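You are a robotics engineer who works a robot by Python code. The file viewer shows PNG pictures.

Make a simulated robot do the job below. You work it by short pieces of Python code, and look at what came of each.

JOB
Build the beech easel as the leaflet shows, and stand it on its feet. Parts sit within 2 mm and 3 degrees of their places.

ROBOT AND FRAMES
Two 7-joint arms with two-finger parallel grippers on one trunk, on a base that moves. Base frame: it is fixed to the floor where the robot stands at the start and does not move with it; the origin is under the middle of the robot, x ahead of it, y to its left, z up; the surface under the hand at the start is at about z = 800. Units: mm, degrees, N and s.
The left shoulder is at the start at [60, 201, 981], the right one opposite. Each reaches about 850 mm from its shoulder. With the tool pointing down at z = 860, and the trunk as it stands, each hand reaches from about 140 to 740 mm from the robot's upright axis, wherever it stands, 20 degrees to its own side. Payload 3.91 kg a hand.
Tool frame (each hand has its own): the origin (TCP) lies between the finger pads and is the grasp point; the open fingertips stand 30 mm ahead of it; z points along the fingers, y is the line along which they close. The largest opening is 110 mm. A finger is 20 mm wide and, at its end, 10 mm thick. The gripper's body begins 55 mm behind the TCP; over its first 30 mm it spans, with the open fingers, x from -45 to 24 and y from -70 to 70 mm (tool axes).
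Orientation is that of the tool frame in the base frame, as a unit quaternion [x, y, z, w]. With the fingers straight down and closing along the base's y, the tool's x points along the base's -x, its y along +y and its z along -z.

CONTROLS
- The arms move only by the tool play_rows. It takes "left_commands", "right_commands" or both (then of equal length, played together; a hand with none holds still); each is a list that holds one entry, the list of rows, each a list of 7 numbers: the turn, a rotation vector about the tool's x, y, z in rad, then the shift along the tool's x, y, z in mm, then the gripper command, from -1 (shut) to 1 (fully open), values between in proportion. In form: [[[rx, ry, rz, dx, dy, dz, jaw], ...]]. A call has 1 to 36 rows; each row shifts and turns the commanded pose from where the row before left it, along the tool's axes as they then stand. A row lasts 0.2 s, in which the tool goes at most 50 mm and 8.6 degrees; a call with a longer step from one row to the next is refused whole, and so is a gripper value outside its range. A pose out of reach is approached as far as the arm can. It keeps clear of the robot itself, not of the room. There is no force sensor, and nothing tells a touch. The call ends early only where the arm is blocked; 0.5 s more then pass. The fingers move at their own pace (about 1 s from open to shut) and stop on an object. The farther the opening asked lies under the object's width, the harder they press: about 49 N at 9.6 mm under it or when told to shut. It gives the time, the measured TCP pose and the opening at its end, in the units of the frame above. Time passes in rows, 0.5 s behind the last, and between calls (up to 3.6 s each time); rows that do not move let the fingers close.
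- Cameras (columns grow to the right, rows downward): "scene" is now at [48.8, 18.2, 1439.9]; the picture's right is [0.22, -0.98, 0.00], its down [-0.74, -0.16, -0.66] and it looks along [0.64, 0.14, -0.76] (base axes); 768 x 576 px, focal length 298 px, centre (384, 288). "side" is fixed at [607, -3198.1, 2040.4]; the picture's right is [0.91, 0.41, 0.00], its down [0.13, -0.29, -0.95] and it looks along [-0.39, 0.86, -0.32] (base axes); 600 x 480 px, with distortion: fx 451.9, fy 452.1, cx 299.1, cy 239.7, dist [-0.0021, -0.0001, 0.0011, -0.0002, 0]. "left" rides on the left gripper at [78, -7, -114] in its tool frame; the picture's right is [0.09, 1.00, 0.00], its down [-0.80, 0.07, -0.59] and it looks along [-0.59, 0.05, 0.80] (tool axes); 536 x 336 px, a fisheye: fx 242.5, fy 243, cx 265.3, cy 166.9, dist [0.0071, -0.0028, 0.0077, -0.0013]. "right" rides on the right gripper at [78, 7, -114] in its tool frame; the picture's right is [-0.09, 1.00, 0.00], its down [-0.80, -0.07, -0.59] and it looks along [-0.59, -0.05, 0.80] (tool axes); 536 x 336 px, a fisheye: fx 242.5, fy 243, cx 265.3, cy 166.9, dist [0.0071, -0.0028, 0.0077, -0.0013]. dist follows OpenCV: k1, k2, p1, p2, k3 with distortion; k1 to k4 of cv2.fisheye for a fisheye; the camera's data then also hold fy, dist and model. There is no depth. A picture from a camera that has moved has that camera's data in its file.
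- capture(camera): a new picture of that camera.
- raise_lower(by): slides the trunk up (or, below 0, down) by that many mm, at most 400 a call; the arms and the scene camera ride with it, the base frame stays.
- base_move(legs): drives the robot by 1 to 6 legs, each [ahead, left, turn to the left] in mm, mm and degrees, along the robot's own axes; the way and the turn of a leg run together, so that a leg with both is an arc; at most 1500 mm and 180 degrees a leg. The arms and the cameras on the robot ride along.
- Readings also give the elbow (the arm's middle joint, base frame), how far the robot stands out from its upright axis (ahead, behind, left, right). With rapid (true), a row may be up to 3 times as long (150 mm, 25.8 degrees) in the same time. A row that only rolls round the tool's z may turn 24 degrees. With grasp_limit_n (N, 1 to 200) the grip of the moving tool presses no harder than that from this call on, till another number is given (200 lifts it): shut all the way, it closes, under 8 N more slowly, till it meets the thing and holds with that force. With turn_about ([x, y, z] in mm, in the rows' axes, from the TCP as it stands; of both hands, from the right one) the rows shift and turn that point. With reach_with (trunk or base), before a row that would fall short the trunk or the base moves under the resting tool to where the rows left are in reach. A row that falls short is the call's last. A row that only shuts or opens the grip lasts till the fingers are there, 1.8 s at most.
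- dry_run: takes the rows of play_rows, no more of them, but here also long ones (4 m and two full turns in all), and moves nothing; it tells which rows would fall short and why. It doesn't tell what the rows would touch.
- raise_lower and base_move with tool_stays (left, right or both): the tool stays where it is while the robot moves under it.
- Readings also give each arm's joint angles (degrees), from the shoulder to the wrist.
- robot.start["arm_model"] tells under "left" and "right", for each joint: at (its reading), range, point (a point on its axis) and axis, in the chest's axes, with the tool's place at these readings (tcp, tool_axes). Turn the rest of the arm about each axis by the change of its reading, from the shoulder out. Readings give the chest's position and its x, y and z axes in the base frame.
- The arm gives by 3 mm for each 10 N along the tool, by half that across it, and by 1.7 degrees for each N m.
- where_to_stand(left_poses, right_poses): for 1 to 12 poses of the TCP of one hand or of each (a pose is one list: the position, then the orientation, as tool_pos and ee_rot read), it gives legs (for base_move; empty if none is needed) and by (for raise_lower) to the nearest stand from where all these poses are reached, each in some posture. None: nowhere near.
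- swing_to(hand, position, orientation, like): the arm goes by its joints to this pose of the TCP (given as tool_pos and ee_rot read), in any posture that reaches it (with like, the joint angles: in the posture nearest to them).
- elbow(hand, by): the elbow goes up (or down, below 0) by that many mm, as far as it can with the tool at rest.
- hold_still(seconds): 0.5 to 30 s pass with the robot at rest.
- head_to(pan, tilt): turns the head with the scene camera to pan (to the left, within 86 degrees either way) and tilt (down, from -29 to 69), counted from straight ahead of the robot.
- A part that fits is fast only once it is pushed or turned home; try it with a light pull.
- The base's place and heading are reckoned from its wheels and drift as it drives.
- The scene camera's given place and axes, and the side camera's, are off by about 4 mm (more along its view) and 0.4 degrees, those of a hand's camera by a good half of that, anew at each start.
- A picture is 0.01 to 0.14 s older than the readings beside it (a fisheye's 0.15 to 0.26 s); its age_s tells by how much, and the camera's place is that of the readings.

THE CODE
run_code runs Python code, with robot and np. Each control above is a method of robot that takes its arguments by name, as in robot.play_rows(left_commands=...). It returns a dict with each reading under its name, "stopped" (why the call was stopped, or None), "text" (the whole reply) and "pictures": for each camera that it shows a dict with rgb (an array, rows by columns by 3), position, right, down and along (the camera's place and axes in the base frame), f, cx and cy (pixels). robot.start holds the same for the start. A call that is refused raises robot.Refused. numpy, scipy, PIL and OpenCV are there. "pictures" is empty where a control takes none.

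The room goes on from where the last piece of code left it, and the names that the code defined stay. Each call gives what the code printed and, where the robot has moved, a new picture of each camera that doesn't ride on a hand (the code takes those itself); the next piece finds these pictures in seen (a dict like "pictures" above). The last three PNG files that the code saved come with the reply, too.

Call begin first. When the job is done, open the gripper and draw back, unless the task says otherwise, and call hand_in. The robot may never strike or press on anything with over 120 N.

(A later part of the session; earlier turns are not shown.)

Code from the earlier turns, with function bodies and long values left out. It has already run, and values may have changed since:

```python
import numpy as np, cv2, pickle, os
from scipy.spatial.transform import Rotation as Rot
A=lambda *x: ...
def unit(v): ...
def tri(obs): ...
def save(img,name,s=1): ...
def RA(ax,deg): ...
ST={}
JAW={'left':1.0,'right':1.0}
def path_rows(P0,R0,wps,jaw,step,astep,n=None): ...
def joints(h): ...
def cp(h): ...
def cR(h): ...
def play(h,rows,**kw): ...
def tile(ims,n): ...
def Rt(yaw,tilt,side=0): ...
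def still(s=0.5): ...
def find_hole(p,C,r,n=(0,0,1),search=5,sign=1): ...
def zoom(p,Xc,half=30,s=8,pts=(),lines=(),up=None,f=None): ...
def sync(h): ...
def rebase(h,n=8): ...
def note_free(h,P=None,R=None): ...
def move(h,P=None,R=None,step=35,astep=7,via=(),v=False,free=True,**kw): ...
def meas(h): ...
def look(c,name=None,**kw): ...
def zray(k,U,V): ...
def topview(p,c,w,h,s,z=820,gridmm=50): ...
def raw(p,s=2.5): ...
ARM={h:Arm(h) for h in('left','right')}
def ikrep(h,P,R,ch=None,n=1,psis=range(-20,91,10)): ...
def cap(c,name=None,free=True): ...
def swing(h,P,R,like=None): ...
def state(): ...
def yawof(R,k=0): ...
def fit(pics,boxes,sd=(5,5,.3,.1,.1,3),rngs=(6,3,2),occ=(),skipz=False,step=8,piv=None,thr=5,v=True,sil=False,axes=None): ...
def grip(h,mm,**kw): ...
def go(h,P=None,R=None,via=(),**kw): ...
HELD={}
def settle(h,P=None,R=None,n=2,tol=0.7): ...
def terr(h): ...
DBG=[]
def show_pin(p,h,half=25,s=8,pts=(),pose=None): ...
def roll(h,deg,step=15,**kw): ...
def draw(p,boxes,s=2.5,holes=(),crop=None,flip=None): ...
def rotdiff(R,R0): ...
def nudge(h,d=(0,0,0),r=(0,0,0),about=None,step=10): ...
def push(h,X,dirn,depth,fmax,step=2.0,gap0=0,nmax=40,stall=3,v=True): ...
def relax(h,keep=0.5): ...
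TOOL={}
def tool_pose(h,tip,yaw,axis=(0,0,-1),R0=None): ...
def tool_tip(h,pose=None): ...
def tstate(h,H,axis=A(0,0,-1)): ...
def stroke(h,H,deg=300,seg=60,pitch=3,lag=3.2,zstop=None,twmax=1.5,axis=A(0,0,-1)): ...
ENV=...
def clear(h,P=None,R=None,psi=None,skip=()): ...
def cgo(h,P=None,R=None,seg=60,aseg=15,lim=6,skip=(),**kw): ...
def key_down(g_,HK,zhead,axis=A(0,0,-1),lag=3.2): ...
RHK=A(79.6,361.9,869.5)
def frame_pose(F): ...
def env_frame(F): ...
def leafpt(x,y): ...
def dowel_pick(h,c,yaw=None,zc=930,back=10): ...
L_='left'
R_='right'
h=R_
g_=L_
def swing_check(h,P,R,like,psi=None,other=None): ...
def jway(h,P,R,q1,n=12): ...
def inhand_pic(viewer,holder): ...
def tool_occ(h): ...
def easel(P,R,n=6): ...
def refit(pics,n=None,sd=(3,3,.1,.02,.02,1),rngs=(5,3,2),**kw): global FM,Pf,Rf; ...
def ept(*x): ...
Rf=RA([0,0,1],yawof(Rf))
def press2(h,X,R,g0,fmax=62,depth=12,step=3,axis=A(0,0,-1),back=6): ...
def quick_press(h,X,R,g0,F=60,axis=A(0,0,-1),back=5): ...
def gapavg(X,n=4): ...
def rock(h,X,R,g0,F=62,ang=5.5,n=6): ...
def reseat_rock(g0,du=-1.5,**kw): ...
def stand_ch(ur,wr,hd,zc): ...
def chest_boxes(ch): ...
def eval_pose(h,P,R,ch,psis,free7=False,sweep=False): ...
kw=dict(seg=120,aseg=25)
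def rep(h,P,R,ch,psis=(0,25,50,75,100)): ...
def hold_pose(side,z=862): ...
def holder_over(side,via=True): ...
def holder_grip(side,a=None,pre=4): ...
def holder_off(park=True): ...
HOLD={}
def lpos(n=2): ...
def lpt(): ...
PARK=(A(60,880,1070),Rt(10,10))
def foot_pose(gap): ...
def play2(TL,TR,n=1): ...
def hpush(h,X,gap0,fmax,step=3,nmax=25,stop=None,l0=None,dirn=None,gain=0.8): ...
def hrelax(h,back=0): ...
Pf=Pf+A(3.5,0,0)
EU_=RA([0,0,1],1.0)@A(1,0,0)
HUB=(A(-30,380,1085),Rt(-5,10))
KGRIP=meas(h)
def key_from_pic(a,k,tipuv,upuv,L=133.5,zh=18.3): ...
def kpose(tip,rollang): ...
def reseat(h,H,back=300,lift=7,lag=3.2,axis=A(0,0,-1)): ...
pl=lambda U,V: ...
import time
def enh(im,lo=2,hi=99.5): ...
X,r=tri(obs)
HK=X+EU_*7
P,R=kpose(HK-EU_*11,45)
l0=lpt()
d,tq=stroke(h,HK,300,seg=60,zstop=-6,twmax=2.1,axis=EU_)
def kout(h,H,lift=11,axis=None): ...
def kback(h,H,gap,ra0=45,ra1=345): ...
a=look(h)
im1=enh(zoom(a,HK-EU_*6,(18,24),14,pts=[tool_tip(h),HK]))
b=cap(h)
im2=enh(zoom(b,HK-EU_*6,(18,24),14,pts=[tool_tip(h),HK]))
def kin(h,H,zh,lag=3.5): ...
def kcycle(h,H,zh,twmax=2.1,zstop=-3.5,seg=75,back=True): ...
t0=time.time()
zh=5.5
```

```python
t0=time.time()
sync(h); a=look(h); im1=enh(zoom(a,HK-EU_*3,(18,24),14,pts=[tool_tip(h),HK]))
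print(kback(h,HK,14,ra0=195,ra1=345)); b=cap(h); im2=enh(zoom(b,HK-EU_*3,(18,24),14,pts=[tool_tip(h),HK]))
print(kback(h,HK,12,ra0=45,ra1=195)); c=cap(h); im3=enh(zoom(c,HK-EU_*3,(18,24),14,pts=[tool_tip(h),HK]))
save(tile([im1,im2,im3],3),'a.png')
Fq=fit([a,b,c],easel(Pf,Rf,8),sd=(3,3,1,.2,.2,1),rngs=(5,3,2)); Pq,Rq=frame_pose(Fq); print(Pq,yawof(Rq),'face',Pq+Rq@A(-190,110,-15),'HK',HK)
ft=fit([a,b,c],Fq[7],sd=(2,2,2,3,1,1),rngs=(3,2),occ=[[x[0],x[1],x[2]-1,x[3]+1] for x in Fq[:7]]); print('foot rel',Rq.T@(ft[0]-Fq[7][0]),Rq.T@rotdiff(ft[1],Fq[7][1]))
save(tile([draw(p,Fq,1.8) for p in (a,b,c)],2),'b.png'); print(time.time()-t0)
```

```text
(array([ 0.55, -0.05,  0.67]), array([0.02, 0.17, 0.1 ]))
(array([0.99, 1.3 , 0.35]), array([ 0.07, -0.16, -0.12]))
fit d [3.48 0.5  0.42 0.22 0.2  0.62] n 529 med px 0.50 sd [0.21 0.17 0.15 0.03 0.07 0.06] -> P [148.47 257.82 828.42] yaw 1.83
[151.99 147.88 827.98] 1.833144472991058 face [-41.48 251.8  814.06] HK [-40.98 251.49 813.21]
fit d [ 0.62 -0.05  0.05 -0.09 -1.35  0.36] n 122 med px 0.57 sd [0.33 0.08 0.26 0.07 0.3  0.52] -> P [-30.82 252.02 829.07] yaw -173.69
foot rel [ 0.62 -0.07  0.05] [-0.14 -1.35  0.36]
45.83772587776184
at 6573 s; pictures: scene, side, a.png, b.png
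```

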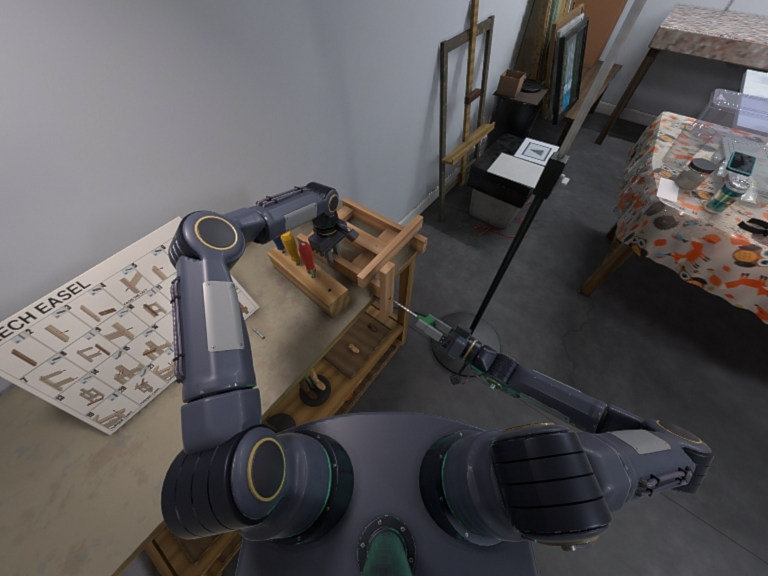

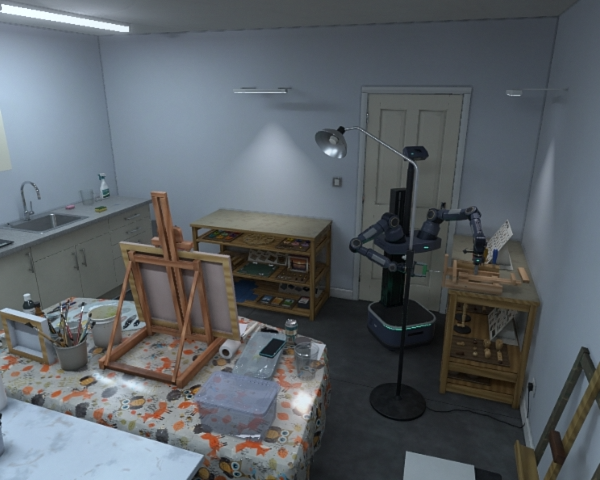

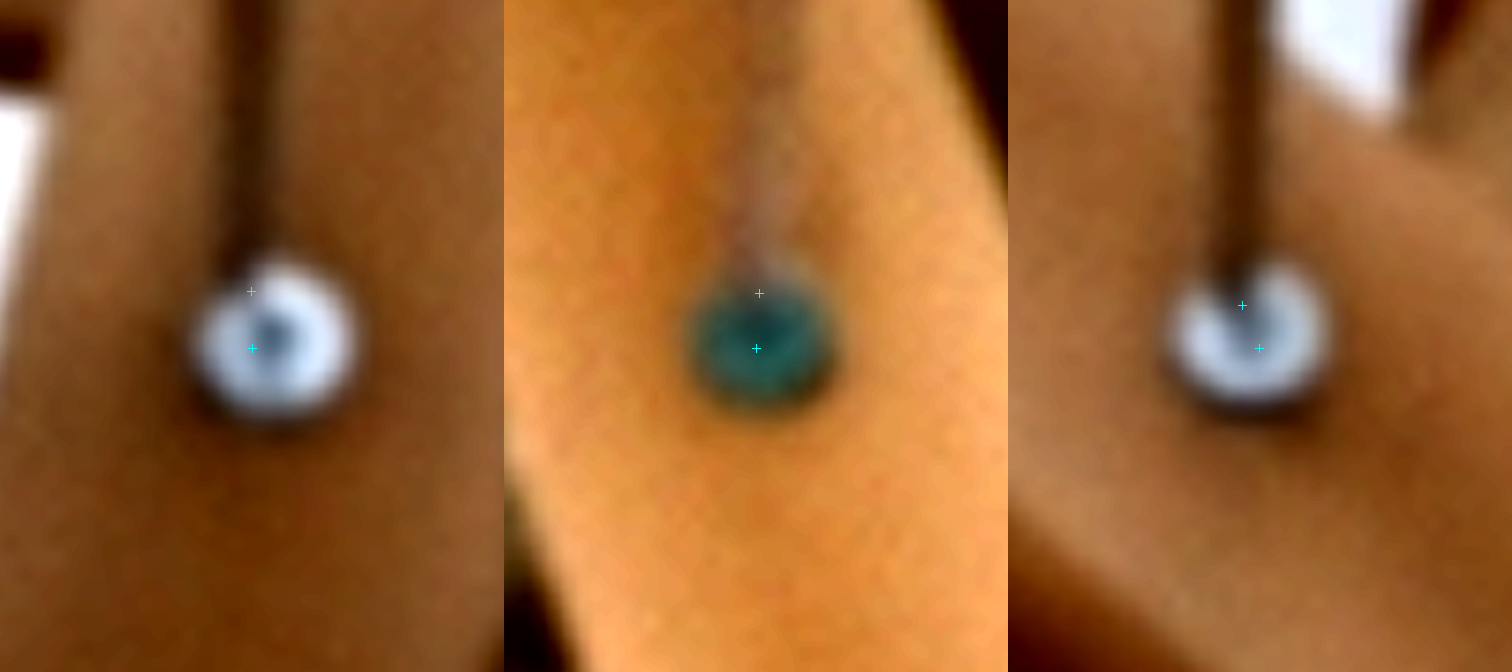

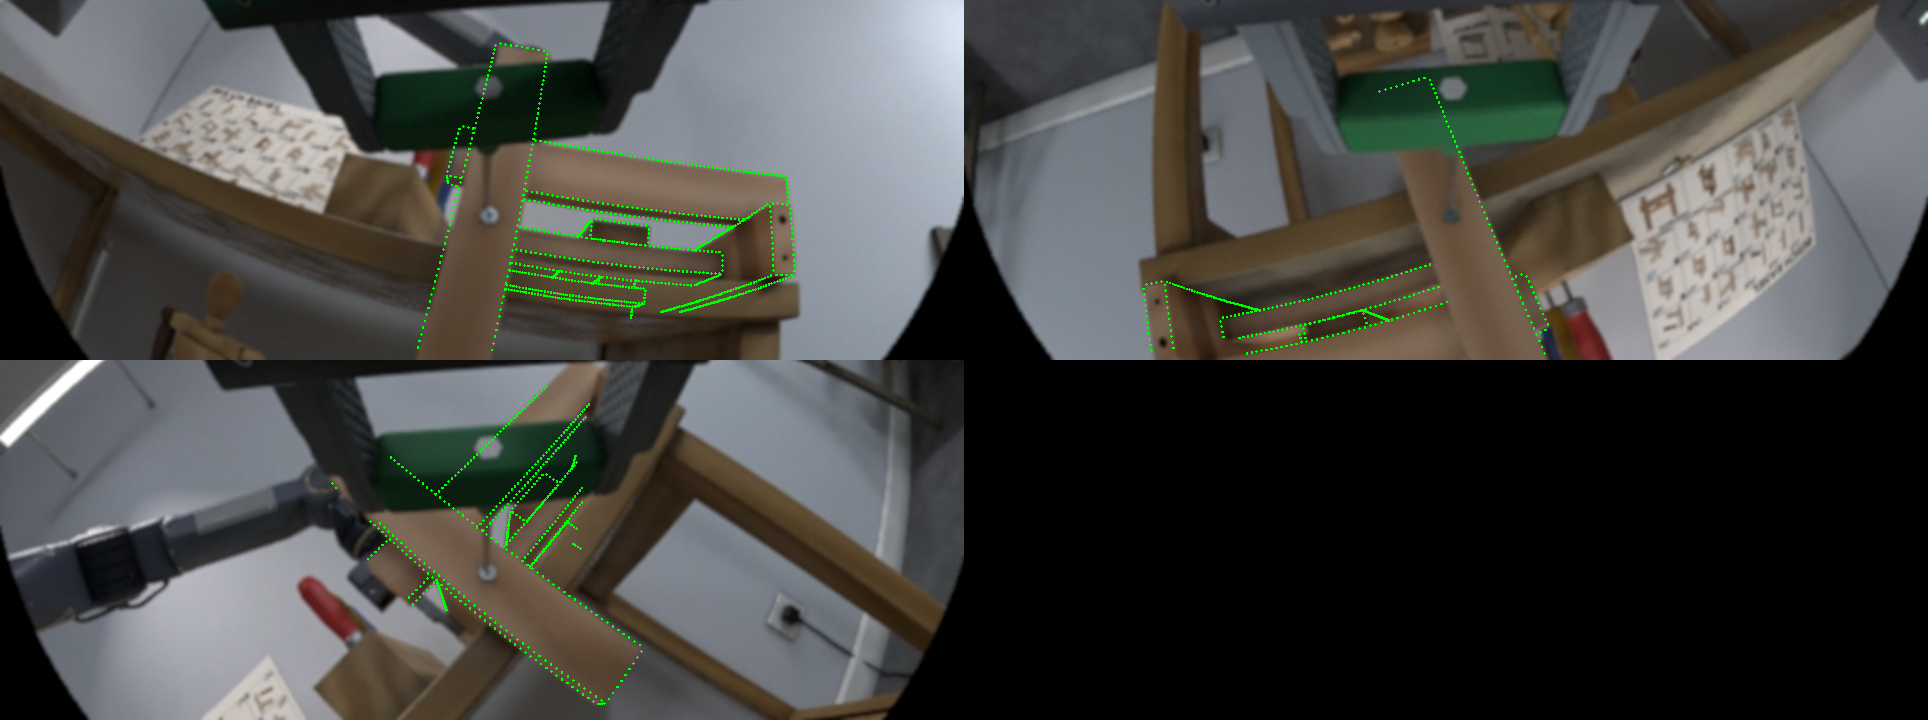

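```python
def kcycle(h,H,zh,twmax=2.1,zstop=-3.5,seg=75,back=True):
    st,lat=kin(h,H,zh); print('in',np.round(st,1),'lat',lat.round(1),'left %.1f'%((lpt()-l0)@EU_))
    d,tq=stroke(h,H,300,seg=seg,zstop=zstop,twmax=twmax,axis=EU_); dl=(lpt()-l0)@EU_
    if tq: return None,d
    z0,z,l,tw=kout(h,H); print('out %.1f -> %.1f lag %.1f tw %.1f left %.1f'%(z0,z,l,tw,dl))
    if l<-1.5: raise RuntimeError('key seems stuck')
    zh=z0+dl+3.3
    if back:
        sync(h); e=kback(h,H,zh+7); note_free(h,*meas(h)); note_free(h,*meas(h)); rebase(h,2)
    return zh,300
t0=time.time()
X2,r=tri([zray(-3,274,342),zray(-2,257,343),zray(-1,242,335)]); print('head',X2-HK,r)
sync(h)
zh=3.3
for k in range(2):
    zh,d=kcycle(h,HK,zh,twmax=2.6,zstop=-4.5,seg=50)
    if zh is None: break
a=look(h,free=False); save(enh(zoom(a,HK-EU_*3,(18,24),14,pts=[tool_tip(h),HK])),'a.png'); print(zh,d,time.time()-t0)
```

```text
head [-1.58 -0.43  0.49] [array([1. , 0.4]), array([ 0.5, -0.4]), array([-0.6,  0.1])]
in [1.  4.7 0.8] lat [-0.   1.   0.7] left 0.5
   0.2/2.1 0.1/2.1 -0.7/2.0 -0.6/2.2 -1.4/2.0 -2.4/2.3 lag 2.6
out -2.4 -> 9.3 lag 0.7 tw -0.0 left 0.7
in [-1.5  3.9  1.3] lat [-0.   0.6 -0.7] left 0.5
   -1.3/5.6 TORQUE after 50
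None 50 153.8555235862732
at 6598 s; pictures: scene, side, a.png
```

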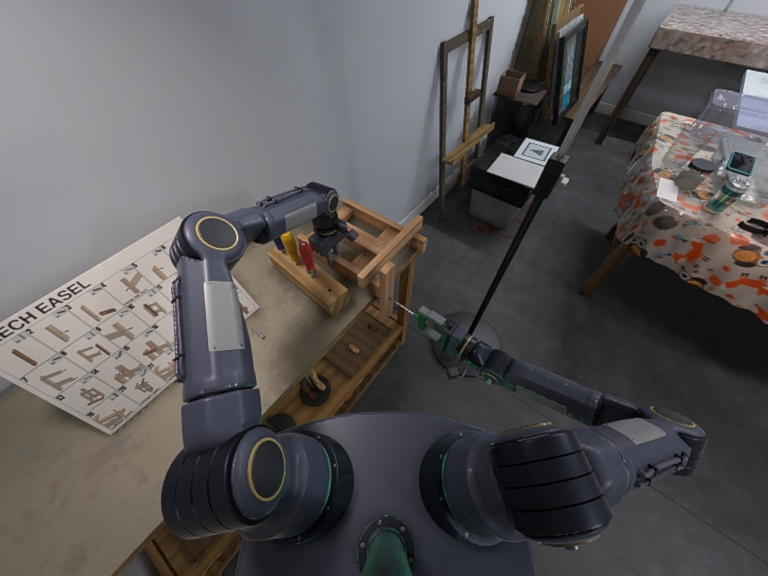

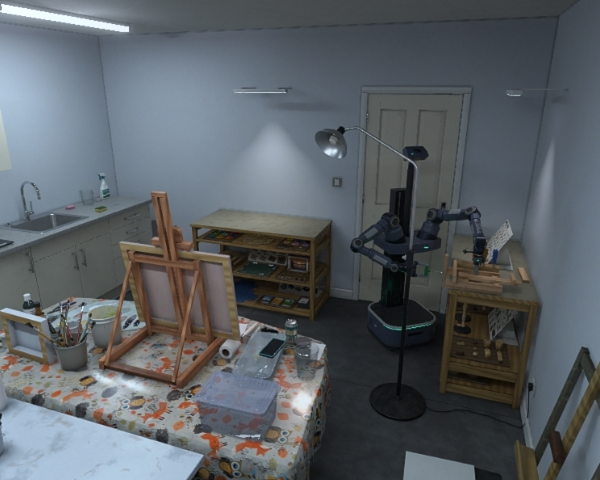

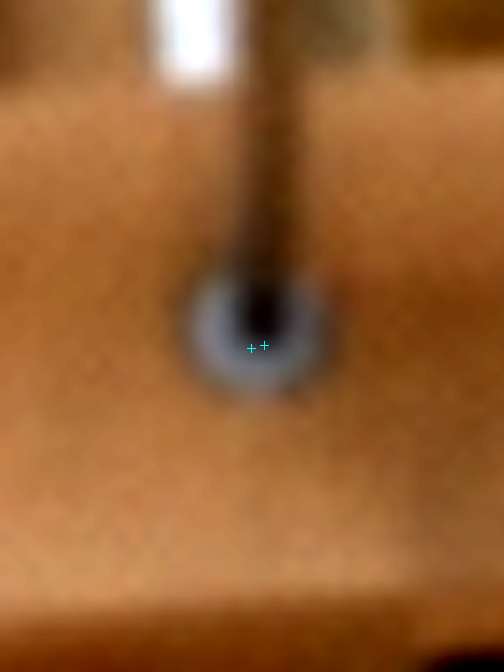

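```python
t0=time.time()
print(tstate(h,HK,EU_),terr(h),terr(g_))
print(kout(h,HK,lift=16)); sync(h); print(terr(g_))
a=look(h); im1=enh(zoom(a,HK-EU_*3,(18,24),14,pts=[tool_tip(h),HK]))
# roll now
ra=min(range(0,360,1),key=lambda r:np.linalg.norm(rotdiff(kpose(HK,r)[1],cR(h)))); print('roll',ra)
roll(h,200-ra,step=23); go(h,*kpose(HK-EU_*30,200),step=10); b=look(h); im2=enh(zoom(b,HK-EU_*3,(18,24),14,pts=[tool_tip(h),HK]))
save(tile([im1,im2],2),'a.png'); save(tile([raw(a,1.8),raw(b,1.8)],2),'b.png'); state(); print(time.time()-t0)
```

```text
(-1.3292694605801458, 4.192733200512821, 5.629778203111272) (array([-4.17, -1.56, -0.89]), array([-5.63, -0.19,  0.29])) (array([4.03, 0.89, 3.93]), array([-0.29, -0.31,  0.52]))
(-1.3292694605801458, 14.16702443561112, -0.5018716166606918, 0.35371548695526933)
(array([2.16, 0.73, 5.02]), array([-0.36, -0.15,  0.62]))
roll 89
left [167.43 257.44 863.3 ] z [ 0.   -0.01 -1.  ] x [-1.   -0.03 -0.  ] op 19.6 q [  9.3  69.6  29.4  55.7 -52.2  68.6  80.3] el [ 108.15  547.73 1180.6 ]
right [-205.87  248.    813.2 ] z [ 1.    0.02 -0.02] x [ 0.02 -0.34  0.94] op 75.1 q [ 66.9  80.8  27.8 111.5  70.   43.9   7. ] el [-631.9   192.81 1032.2 ]
robot [-349.59  655.88  -51.71] chest z 1086.1999999999996 t 6603.7
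40.42393684387207
at 6604 s; pictures: scene, side, a.png, b.png
```

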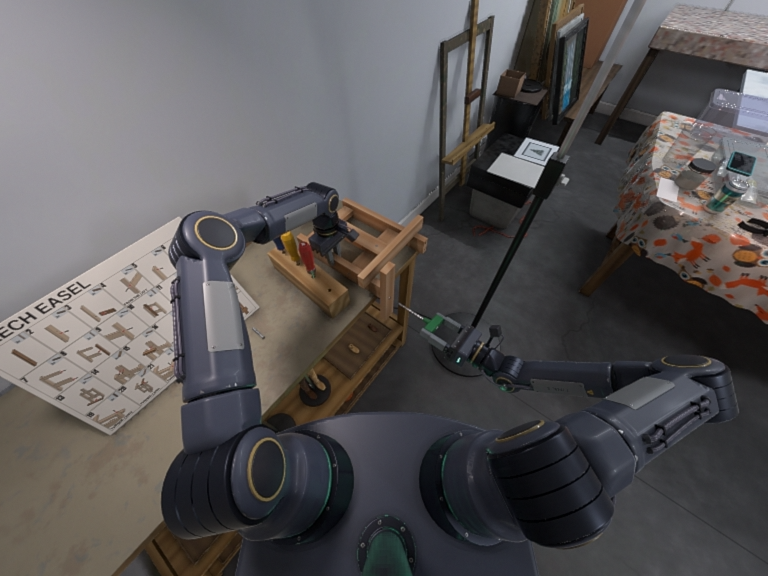

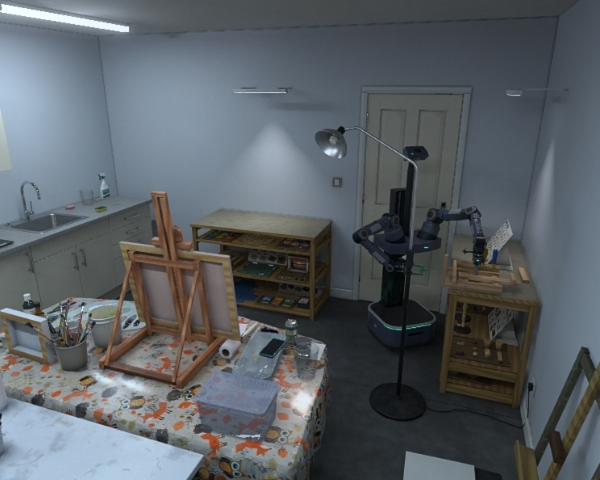

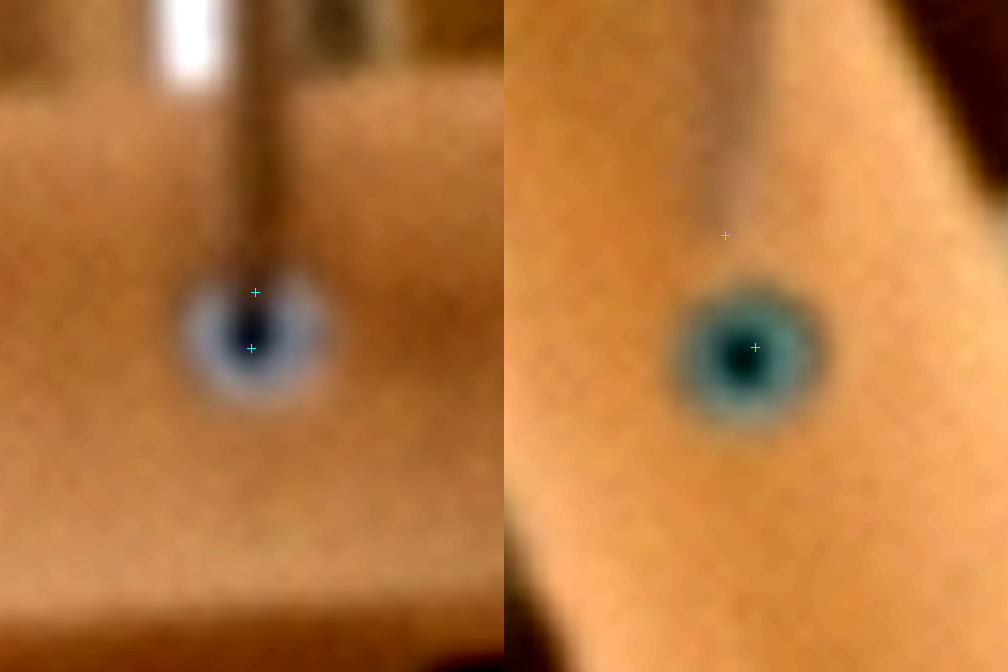

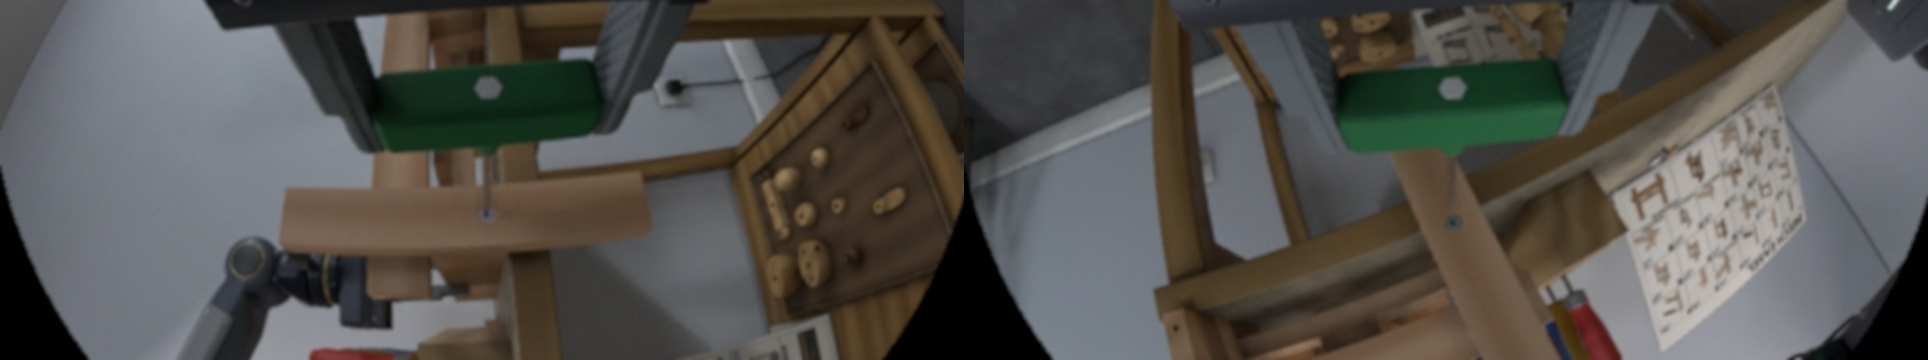

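```python
t0=time.time()
Pf=A(Pq[0],Pq[1],828); Rf=RA([0,0,1],yawof(Rq)); FM=easel(Pf,Rf,8); env_frame(FM)
P,R=kpose(HK-EU_*65+A(0,0,60),180); go(h,P,R,step=30)
a=look(g_,free=False); refit([a],8)
Pm,Rm=meas(g_); print(Pm,yawof(Rm))
play(g_,path_rows(cp(g_),cR(g_),[(Pm+A(0,0,0.8),Rm)],JAW[g_],3,4))
P1=Pm+A(-26,0,0.8); R1=RA([0,0,1],-2.5)@Rm
play(g_,path_rows(cp(g_),cR(g_),[(P1,R1)],JAW[g_],4,4)); still(); print(terr(g_))
Pm2,Rm2=meas(g_); dR=RA([0,0,1],rotdiff(Rm2,Rm)[2]); Pf=Pm2+dR@(Pf-Pm); Pf[2]=828; Rf=dR@Rf
a=cap(g_,free=False); refit([a],8,sd=(4,4,.1,.02,.02,2),rngs=(7,4,2)); save(draw(a,FM,2.5),'a.png'); print(time.time()-t0)
```

```text
fit d [-1.37 -0.06 -0.02 -0.1  -0.01  0.05] n 109 med px 0.29 sd [0.13 0.06 0.08 0.03 0.02 0.06] -> P [147.1  257.76 827.98] yaw 1.88
easel [150.71 147.82 828.  ] yaw 1.88
[167.09 257.64 863.02] -178.1684070997178
(array([ 1.74,  1.34, -1.68]), array([-0.04, -0.08,  1.38]))
fit d [-0.05 -0.06 -0.67 -0.02 -0.02  0.34] n 107 med px 0.33 sd [0.13 0.06 0.11 0.02 0.02 0.07] -> P [122.81 259.44 827.33] yaw 1.10
easel [124.92 149.46 828.  ] yaw 1.10
49.27838850021362
at 6608 s; pictures: scene, side, a.png
```

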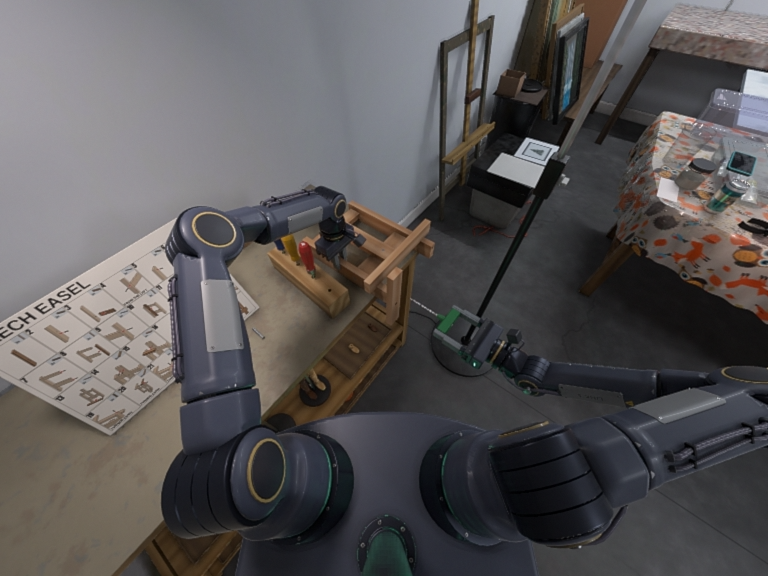

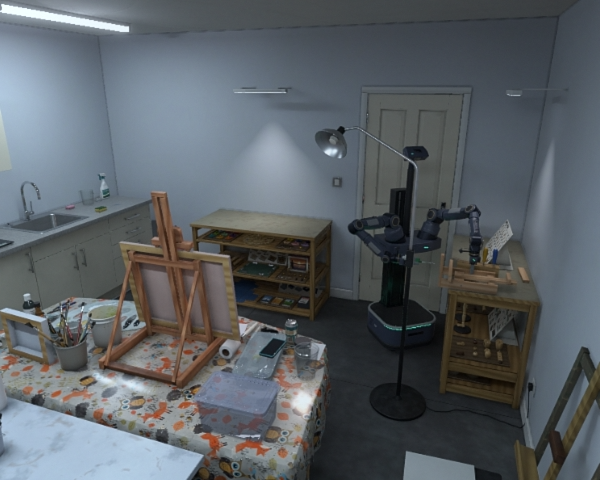

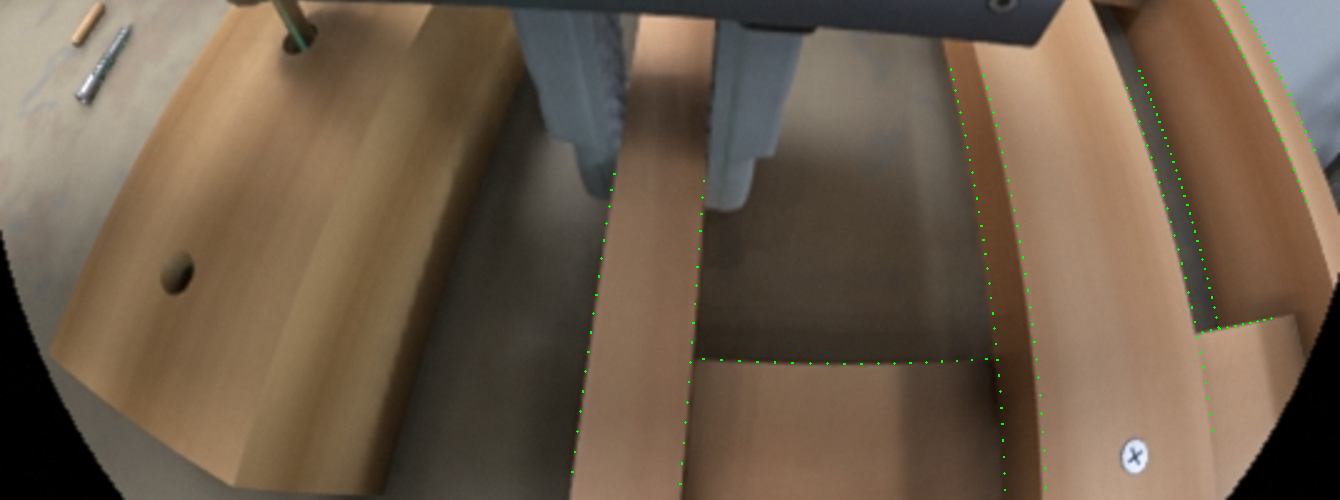

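```python
t0=time.time()
HOLD.update(P=Pm2,R=Rm2)
holder_off(); cgo(L_,*PARK,**kw)
print(HELD[h], HUB, KGRIP if 'KGRIP' in globals() else None, RHK)
P,R=kpose(HK-EU_*65+A(0,0,220),180); cgo(h,P,R,seg=90); state()
Ph,Rh=A(-30,380,1120),Rt(-4.4,0)
q1=swing_check(h,Ph,Rh,joints(h),psi=35)
print(ikrep(h,Ph,Rh,n=3)); print(time.time()-t0)
```

```text
left opening 44.5 err [-0.91  0.71 -0.04]
nearest (9, 'tools', 34, [142.0, 260.0, 922.0])
left cmd [ 116.53  362.49 1074.17] err [-0.78  3.57 -2.07] [-0.23  0.36  0.27] open 44.5
left cmd [ 105.22  465.99 1073.33] err [ 0.87  2.34 -2.63] [-0.29  0.03 -0.02] open 44.5
[array([ 2.,  0., 72.]), array([[1., 0., 0.],
       [0., 1., 0.],
       [0., 0., 1.]]), array([ -7.,  -7., -62.]), array([ 7.,  7., 62.])] (array([ -30.,  380., 1085.]), array([[-0.98,  0.09,  0.17],
       [ 0.09,  1.  , -0.02],
       [-0.17,  0.  , -0.98]])) (array([ 81.98, 356.6 , 939.35]), array([[-1.  ,  0.08,  0.  ],
       [ 0.08,  1.  ,  0.01],
       [-0.  ,  0.01, -1.  ]])) [ 79.6 361.9 869.5]
left [  58.49  879.56 1069.2 ] z [ 0.17  0.03 -0.99] x [-0.97 -0.17 -0.17] op 44.5 q [ 44.3 -32.5 -25.4 127.6 -22.7  54.8  -0.3] el [-252.15  826.51 1405.6 ]
right [-238.29  246.81 1033.  ] z [ 1.    0.02 -0.02] x [ 0.02 -0.    1.  ] op 75.0 q [ 75.8  41.9  48.8 134.9  80.1  43.8   5.7] el [-666.82  264.39 1254.6 ]
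robot [-349.59  655.88  -51.71] chest z 1092.7999999999995 t 6623.5
q [ 76.  42.  49. 135.  80.  44.   6.] -> [-27.  43.  28.  76. -31.  83.  12.] m32 arm (104, 'footA', 42, np.float64(0.83)) other 251 load (89, 'footA', np.float64(0.0)) load-other 207 self 165 tcp [-240.  249. 1033.] [ -30.  380. 1120.]
r m38 psi0 [-58  42 -24  76   0  77  -9] el[-325  452 1395] | r m37 psi-10 [-65  45 -37  76   9  78 -16] el[-316  485 1392] | r m37 psi10 [-49  40  -9  76  -9  78  -3] el[-332  418 1392]
40.23272633552551
at 6623 s; pictures: scene, side
```

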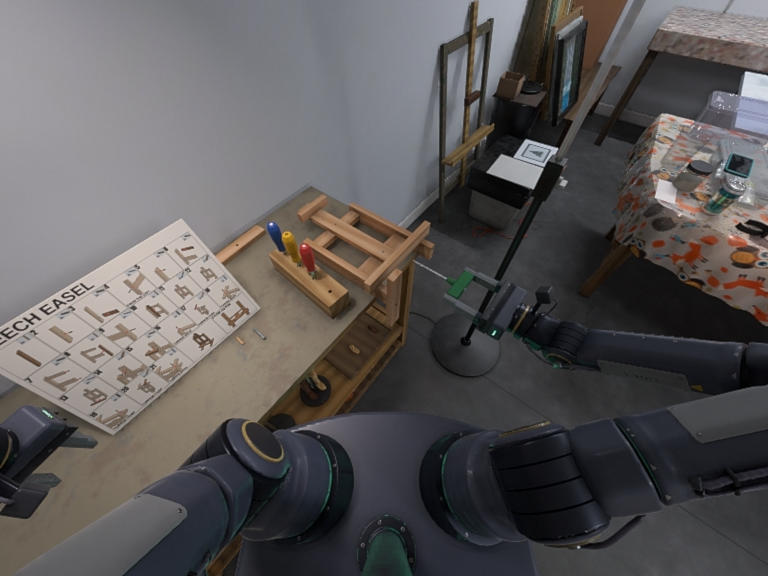

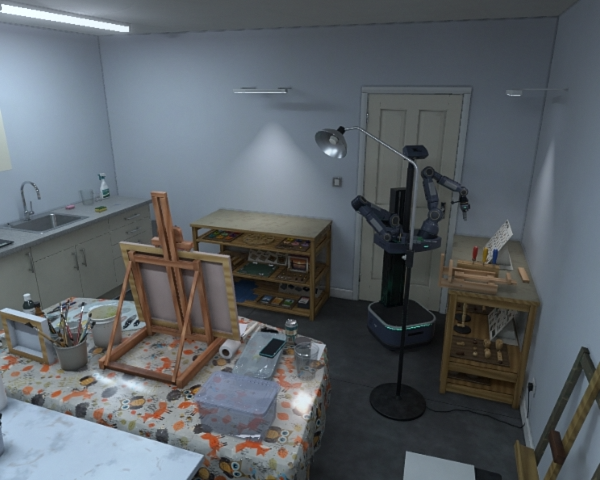

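```python
t0=time.time()
swing(h,Ph,Rh,q1)
ENV.pop('key',None)
P,R=tool_pose(h,RHK+A(-4,18,22),-4.4); print(P,clear(h,P,R))
cgo(h,A(P[0],P[1],1090),R,seg=120); cgo(h,P,R,seg=80); settle(h,n=1); a=look(h)
C,rr,q=find_hole(a,RHK,4.5,search=5); print(C,rr,q)
save(enh(zoom(a,RHK+A(0,8,5),(30,25),12,pts=[C,tool_tip(h)])),'a.png'); print(time.time()-t0)
```

```text
right swung [ -30.6   379.87 1119.1 ] err [-0.6  -0.13 -0.9 ] joints [-27.2  42.2  27.6  77.  -30.8  82.9  12.5] None
[  75.5   379.97 1025.01] [(49, 'tools', 42), (115, 'ledge', 42), (123, 'rack', 42)]
[ 80.89 360.11 869.5 ] 4.575799860435714 0.84000015
37.6489531993866
at 6634 s; pictures: scene, side, a.png
```

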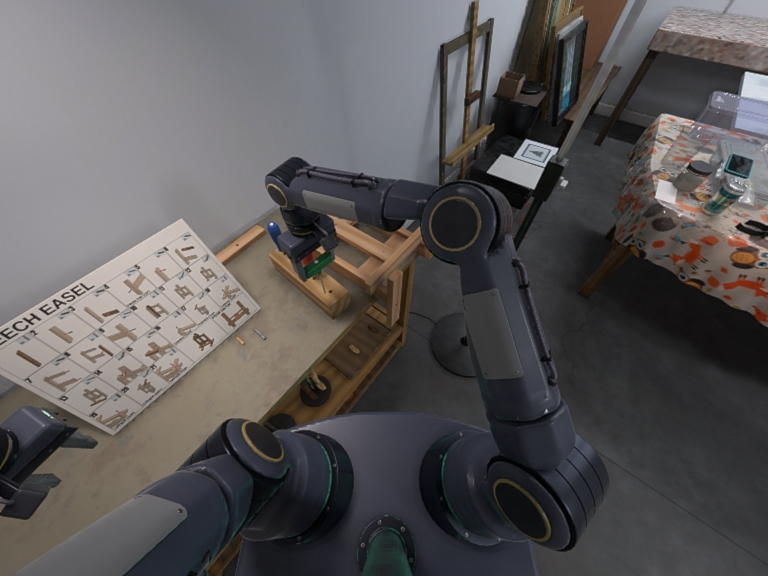

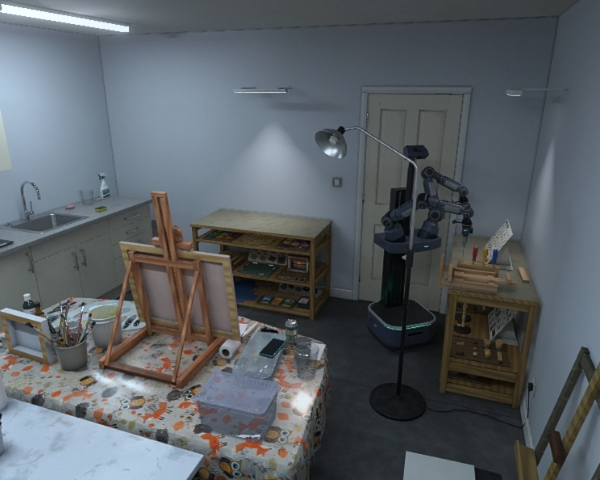

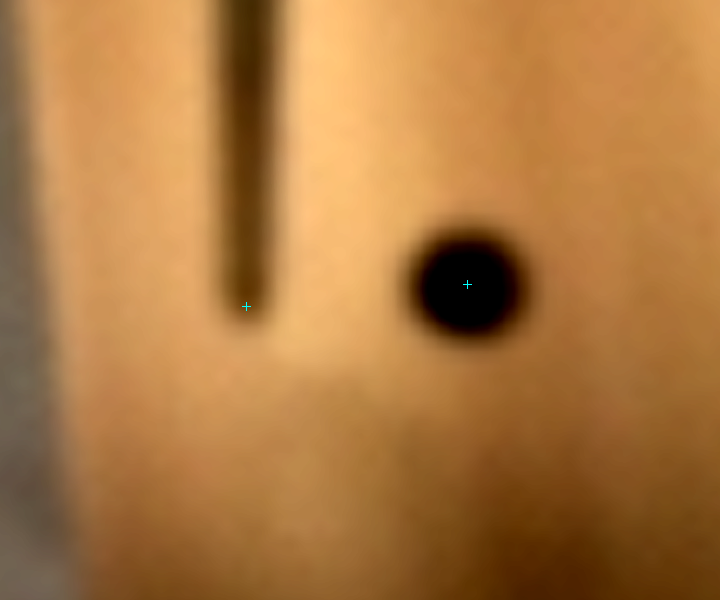

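```python
t0=time.time()
RHK=C.copy()
def key_rack():
    P,R=tool_pose(h,RHK+A(0,0,4),-4.4); go(h,P,R,step=12); settle(h,n=1)
    t=tool_tip(h)-RHK; print('tip off',t)
    nudge(h,A(-t[0]*.6,-t[1]*.6,-t[2]-5),step=3); e=terr(h)[0]; print('lag',e)
    if e[2]>2.2: nudge(h,(0,0,10)); raise RuntimeError('on the rim')
    nudge(h,(0,0,-(tool_tip(h)[2]-806-5)),step=12); print('lag',terr(h)[0])
    t=tool_tip(h); push(h,t,(0,0,-1),14,4,step=2.5,gap0=t[2]-800); relax(h,0)
    KG=meas(h); grip(h,102); HELD[h]=None
    move(h,cp(h)+A(-8,0,70),free=False,step=20); sync(h); cgo(h,cp(h)+A(-30,10,50),seg=80); return KG
KEYBOX=HELD[h]
KGRIP2=key_rack(); print(KGRIP2[0])
ENV['key']=[A(80,360,870),np.eye(3),A(-14,-40,0),A(14,40,66)]
a=look(h); save(raw(a,2.5),'a.png'); print(time.time()-t0)
```

```text
tip off [1.05 0.01 4.34]
lag [-0.29 -1.23  2.  ]
lag [ 0.27 -0.98  1.47]
push 7.3:0N 6.0:1N 6.0:10N | lat [ 0.23 -0.94  0.  ] rot [-0.05 -0.11  0.01]
right opening 101.9 err [-0.18 -0.55  1.02]
[ 80.42 358.36 939.55]
55.921427726745605
at 6648 s; pictures: scene, side, a.png
```

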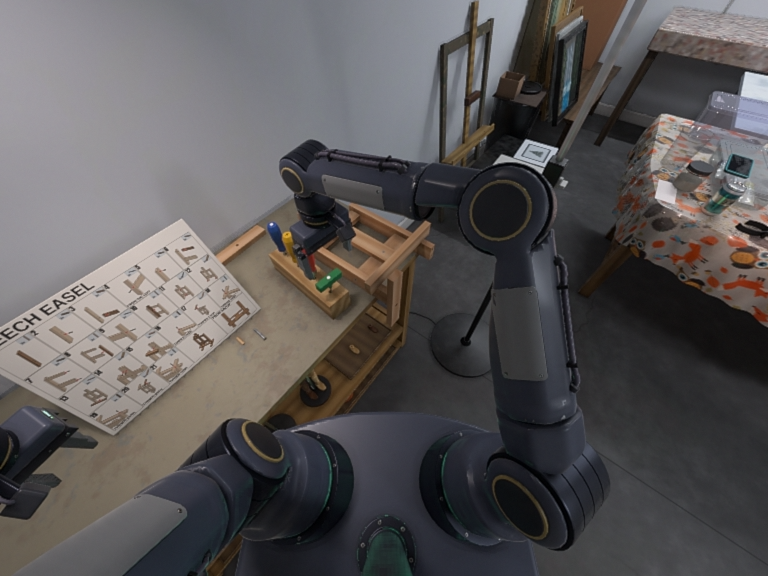

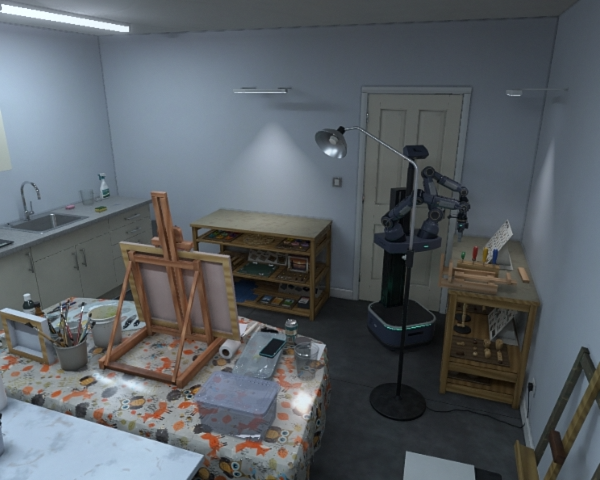

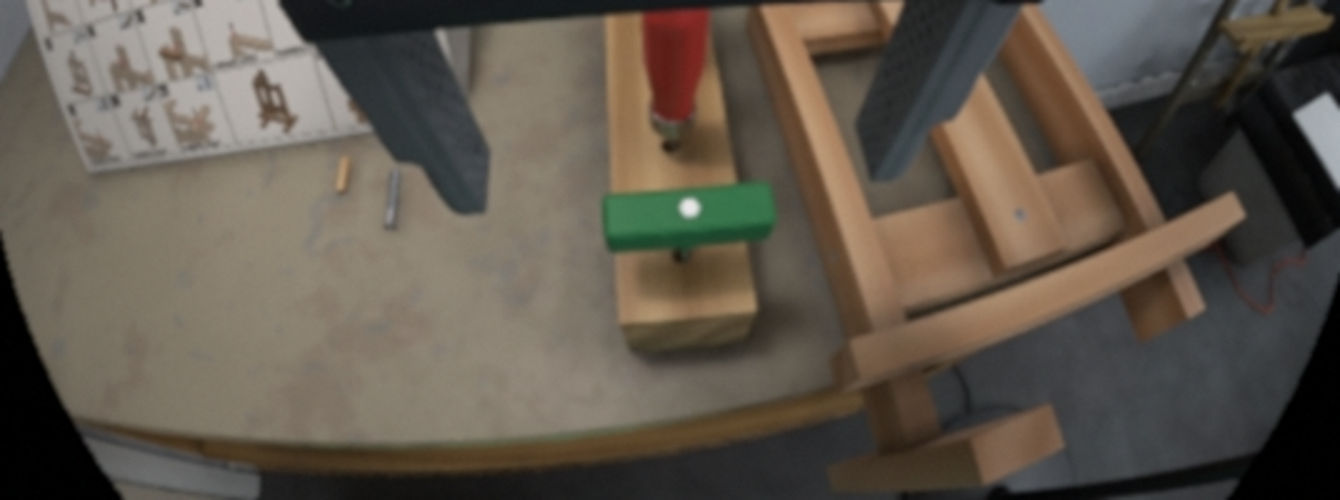

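```python
t0=time.time()
s=cap('scene'); save(topview(s,(430,400),420,300,3,z=820),'a.png')
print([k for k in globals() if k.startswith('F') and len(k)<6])
print('arm lens',[getattr(ARM['left'],k) for k in dir(ARM['left']) if k in('l1','l2','L1','L2','a','b')], ARM['left'].rg.tolist())
print(ST['stands out'])
for (ur,wr,hd,zc) in [(-345,440,-50,1093),(-330,440,-52,1093),(-330,420,-60,1093),(-325,440,-65,1093)]:
    ch=stand_ch(ur,wr,hd,zc); print('stand',ur,wr,hd,zc)
    for name,hh,P,R,k in [('f2 -90',L_,A(476,420,832),Rt(-90,0),{}),('f2 +90',L_,A(476,420,832),Rt(90,0),{}),('f2 -90 s10',L_,A(471,420,832),RA([0,1,0],-10)@Rt(-90,0),{}),
        ('holdB',L_,*hold_pose(-1),{}),('putL',L_,A(140,150,888),Rt(-90,0),{}),('pickR',R_,A(140,150,888),Rt(-90,0),{}),('rackR',R_,KGRIP2[0],KGRIP2[1],{}),
        ('dowel',R_,ept(-170,-110,15)+A(-45,0,25),Rt(0,45),{}),('push',R_,ept(-215,-110,0),Rt(0,90),{}),('key',R_,ept(-190-150,-110,-15),Rt(0,90),dict(free7=True,sweep=True))]:
        b=eval_pose(hh,P,R,ch,range(0,81,20),**k)
        print('   ',name,None if b is None else 'sc%.0f m%.0f c%.0f psi%d %s el%s'%(b[0],b[1],b[2],b[3],b[4].round().astype(int),b[5].round().astype(int)))
print(time.time()-t0)
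```

```text
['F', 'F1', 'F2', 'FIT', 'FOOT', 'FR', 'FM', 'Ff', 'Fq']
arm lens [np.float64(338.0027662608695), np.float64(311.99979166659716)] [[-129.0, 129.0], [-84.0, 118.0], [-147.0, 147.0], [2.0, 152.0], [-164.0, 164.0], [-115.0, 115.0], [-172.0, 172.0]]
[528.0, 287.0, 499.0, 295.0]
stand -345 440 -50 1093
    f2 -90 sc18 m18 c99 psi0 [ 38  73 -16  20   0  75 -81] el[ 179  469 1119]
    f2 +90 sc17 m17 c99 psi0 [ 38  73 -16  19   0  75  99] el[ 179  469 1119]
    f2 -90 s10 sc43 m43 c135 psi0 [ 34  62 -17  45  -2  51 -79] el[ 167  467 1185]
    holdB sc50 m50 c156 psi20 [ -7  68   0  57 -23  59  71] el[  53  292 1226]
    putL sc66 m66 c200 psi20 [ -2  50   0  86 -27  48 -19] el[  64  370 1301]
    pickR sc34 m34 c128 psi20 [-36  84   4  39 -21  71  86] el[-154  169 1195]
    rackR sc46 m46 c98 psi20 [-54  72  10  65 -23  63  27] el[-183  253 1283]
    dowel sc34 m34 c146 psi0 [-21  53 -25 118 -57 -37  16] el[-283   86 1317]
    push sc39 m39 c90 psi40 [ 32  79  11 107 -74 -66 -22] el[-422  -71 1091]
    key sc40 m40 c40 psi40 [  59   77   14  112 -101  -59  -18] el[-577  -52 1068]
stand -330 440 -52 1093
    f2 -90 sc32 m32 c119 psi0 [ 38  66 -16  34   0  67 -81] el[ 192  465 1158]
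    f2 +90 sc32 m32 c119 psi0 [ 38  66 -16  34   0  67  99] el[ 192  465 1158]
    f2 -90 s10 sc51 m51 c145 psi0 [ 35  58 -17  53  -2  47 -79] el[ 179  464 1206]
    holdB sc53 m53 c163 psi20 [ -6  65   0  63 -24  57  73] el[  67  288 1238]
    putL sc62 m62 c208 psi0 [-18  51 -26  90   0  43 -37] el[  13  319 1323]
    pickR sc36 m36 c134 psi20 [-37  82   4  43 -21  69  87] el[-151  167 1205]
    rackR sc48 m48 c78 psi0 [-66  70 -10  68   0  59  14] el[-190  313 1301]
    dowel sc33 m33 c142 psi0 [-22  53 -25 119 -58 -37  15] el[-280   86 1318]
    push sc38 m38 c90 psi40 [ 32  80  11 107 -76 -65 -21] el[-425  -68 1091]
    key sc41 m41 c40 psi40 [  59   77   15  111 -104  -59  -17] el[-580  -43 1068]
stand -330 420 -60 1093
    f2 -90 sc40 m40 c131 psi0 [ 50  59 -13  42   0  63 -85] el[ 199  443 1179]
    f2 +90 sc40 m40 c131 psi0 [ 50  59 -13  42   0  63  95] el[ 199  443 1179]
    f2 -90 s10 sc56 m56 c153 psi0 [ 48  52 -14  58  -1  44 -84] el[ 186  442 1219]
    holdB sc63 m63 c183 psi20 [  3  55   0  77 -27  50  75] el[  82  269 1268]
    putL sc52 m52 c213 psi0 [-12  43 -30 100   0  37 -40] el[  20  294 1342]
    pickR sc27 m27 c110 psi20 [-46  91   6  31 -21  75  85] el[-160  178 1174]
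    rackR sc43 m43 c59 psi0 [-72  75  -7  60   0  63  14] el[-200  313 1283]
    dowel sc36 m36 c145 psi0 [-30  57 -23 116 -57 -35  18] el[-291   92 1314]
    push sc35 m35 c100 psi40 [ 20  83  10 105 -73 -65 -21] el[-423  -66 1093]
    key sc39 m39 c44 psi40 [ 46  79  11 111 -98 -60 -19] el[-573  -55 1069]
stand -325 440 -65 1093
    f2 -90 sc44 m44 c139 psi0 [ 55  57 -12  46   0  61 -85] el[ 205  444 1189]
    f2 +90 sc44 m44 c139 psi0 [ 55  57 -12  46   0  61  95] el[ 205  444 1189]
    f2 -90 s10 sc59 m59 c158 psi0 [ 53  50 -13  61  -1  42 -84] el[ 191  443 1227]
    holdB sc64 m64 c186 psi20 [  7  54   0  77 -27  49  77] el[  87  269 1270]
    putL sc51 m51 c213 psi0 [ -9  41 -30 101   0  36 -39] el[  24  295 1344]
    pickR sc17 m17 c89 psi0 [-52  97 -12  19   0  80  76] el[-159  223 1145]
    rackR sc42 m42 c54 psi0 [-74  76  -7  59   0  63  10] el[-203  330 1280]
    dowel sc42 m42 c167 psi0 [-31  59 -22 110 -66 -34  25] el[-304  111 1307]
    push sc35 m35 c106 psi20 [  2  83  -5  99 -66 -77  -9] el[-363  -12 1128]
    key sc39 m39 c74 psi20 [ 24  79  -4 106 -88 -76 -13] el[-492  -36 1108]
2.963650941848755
at 6648 s; pictures: a.png
```

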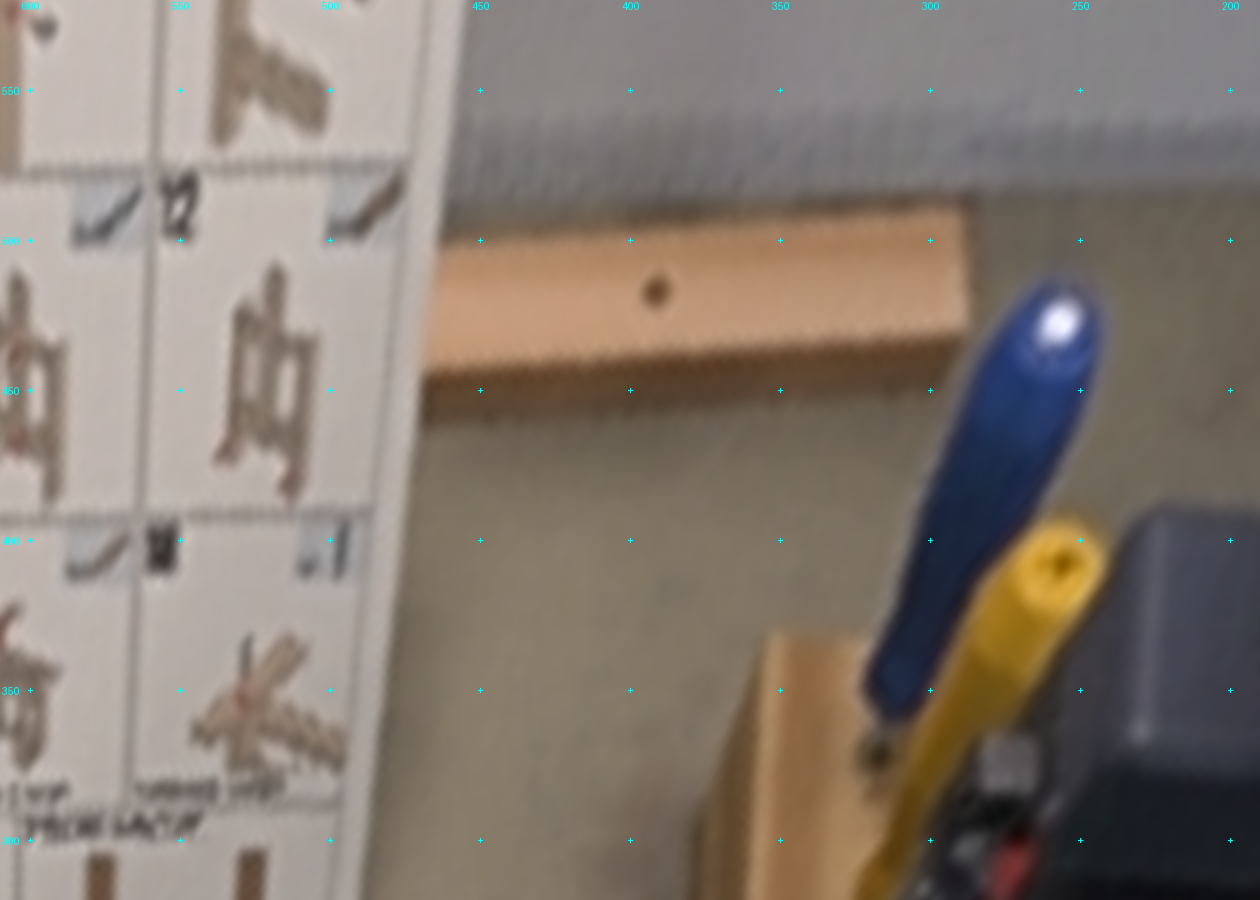

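```python
t0=time.time()
cgo(h,A(20,420,1075),Rt(-3,10),**kw); state()
cgo(h,A(90,560,1020),Rt(0,40),**kw)
a,a2=dowel_pick(h,(200,601))
save(tile([DBG[-1],show_pin(a2,h,25,8)],2),'a.png'); state(); print(time.time()-t0)
```

```text
left [  60.49  879.5  1068.8 ] z [ 0.17  0.03 -0.99] x [-0.97 -0.17 -0.17] op 44.5 q [ 44.3 -32.5 -25.5 127.7 -22.8  54.7  -0.4] el [-252.1   827.11 1407.  ]
right [  19.33  418.72 1074.2 ] z [ 0.17 -0.01 -0.98] x [-0.98  0.05 -0.17] op 101.9 q [-30.9  46.6  26.3  81.4 -35.5  65.7  18.8] el [-310.33  343.59 1355.6 ]
robot [-349.59  655.88  -51.71] chest z 1094.6999999999996 t 6648.9
right opening 40.2 err [ 0.63  1.25 -1.1 ]
dowel [199.5 601.  804. ] yaw -0.5 L 33.1 W 8.6
clear [(29, 'leaflet', 46), (99, 'wedge', 46)]
right opening 28.4 err [ 0.97 -0.44 -0.78]
down [-1.64  1.16 -0.68]
right opening 12.1 err [-2.15  0.47  0.72]
right opening 6.2 err [-0.17  0.2   1.02]
[array([-0.39,  0.  , 34.58]), array([-0.71,  0.  ,  0.71]), 30, 4]
opening 6.2
left [  58.37  881.68 1068.2 ] z [ 0.17  0.03 -0.99] x [-0.97 -0.17 -0.17] op 44.5 q [ 44.4 -32.8 -25.2 127.6 -22.8  55.1  -0.3] el [-256.63  825.69 1404.  ]
right [174.55 599.75 855.  ] z [ 0.71 -0.   -0.71] x [-0.71  0.   -0.71] op 6.2 q [-78.9  87.5 -27.9  73.6 -59.2  -4.6  86.5] el [-190.72  626.16 1220.3 ]
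robot [-349.59  655.88  -51.71] chest z 1091.6999999999996 t 6668.5
56.7340669631958
at 6668 s; pictures: scene, side, a.png
```

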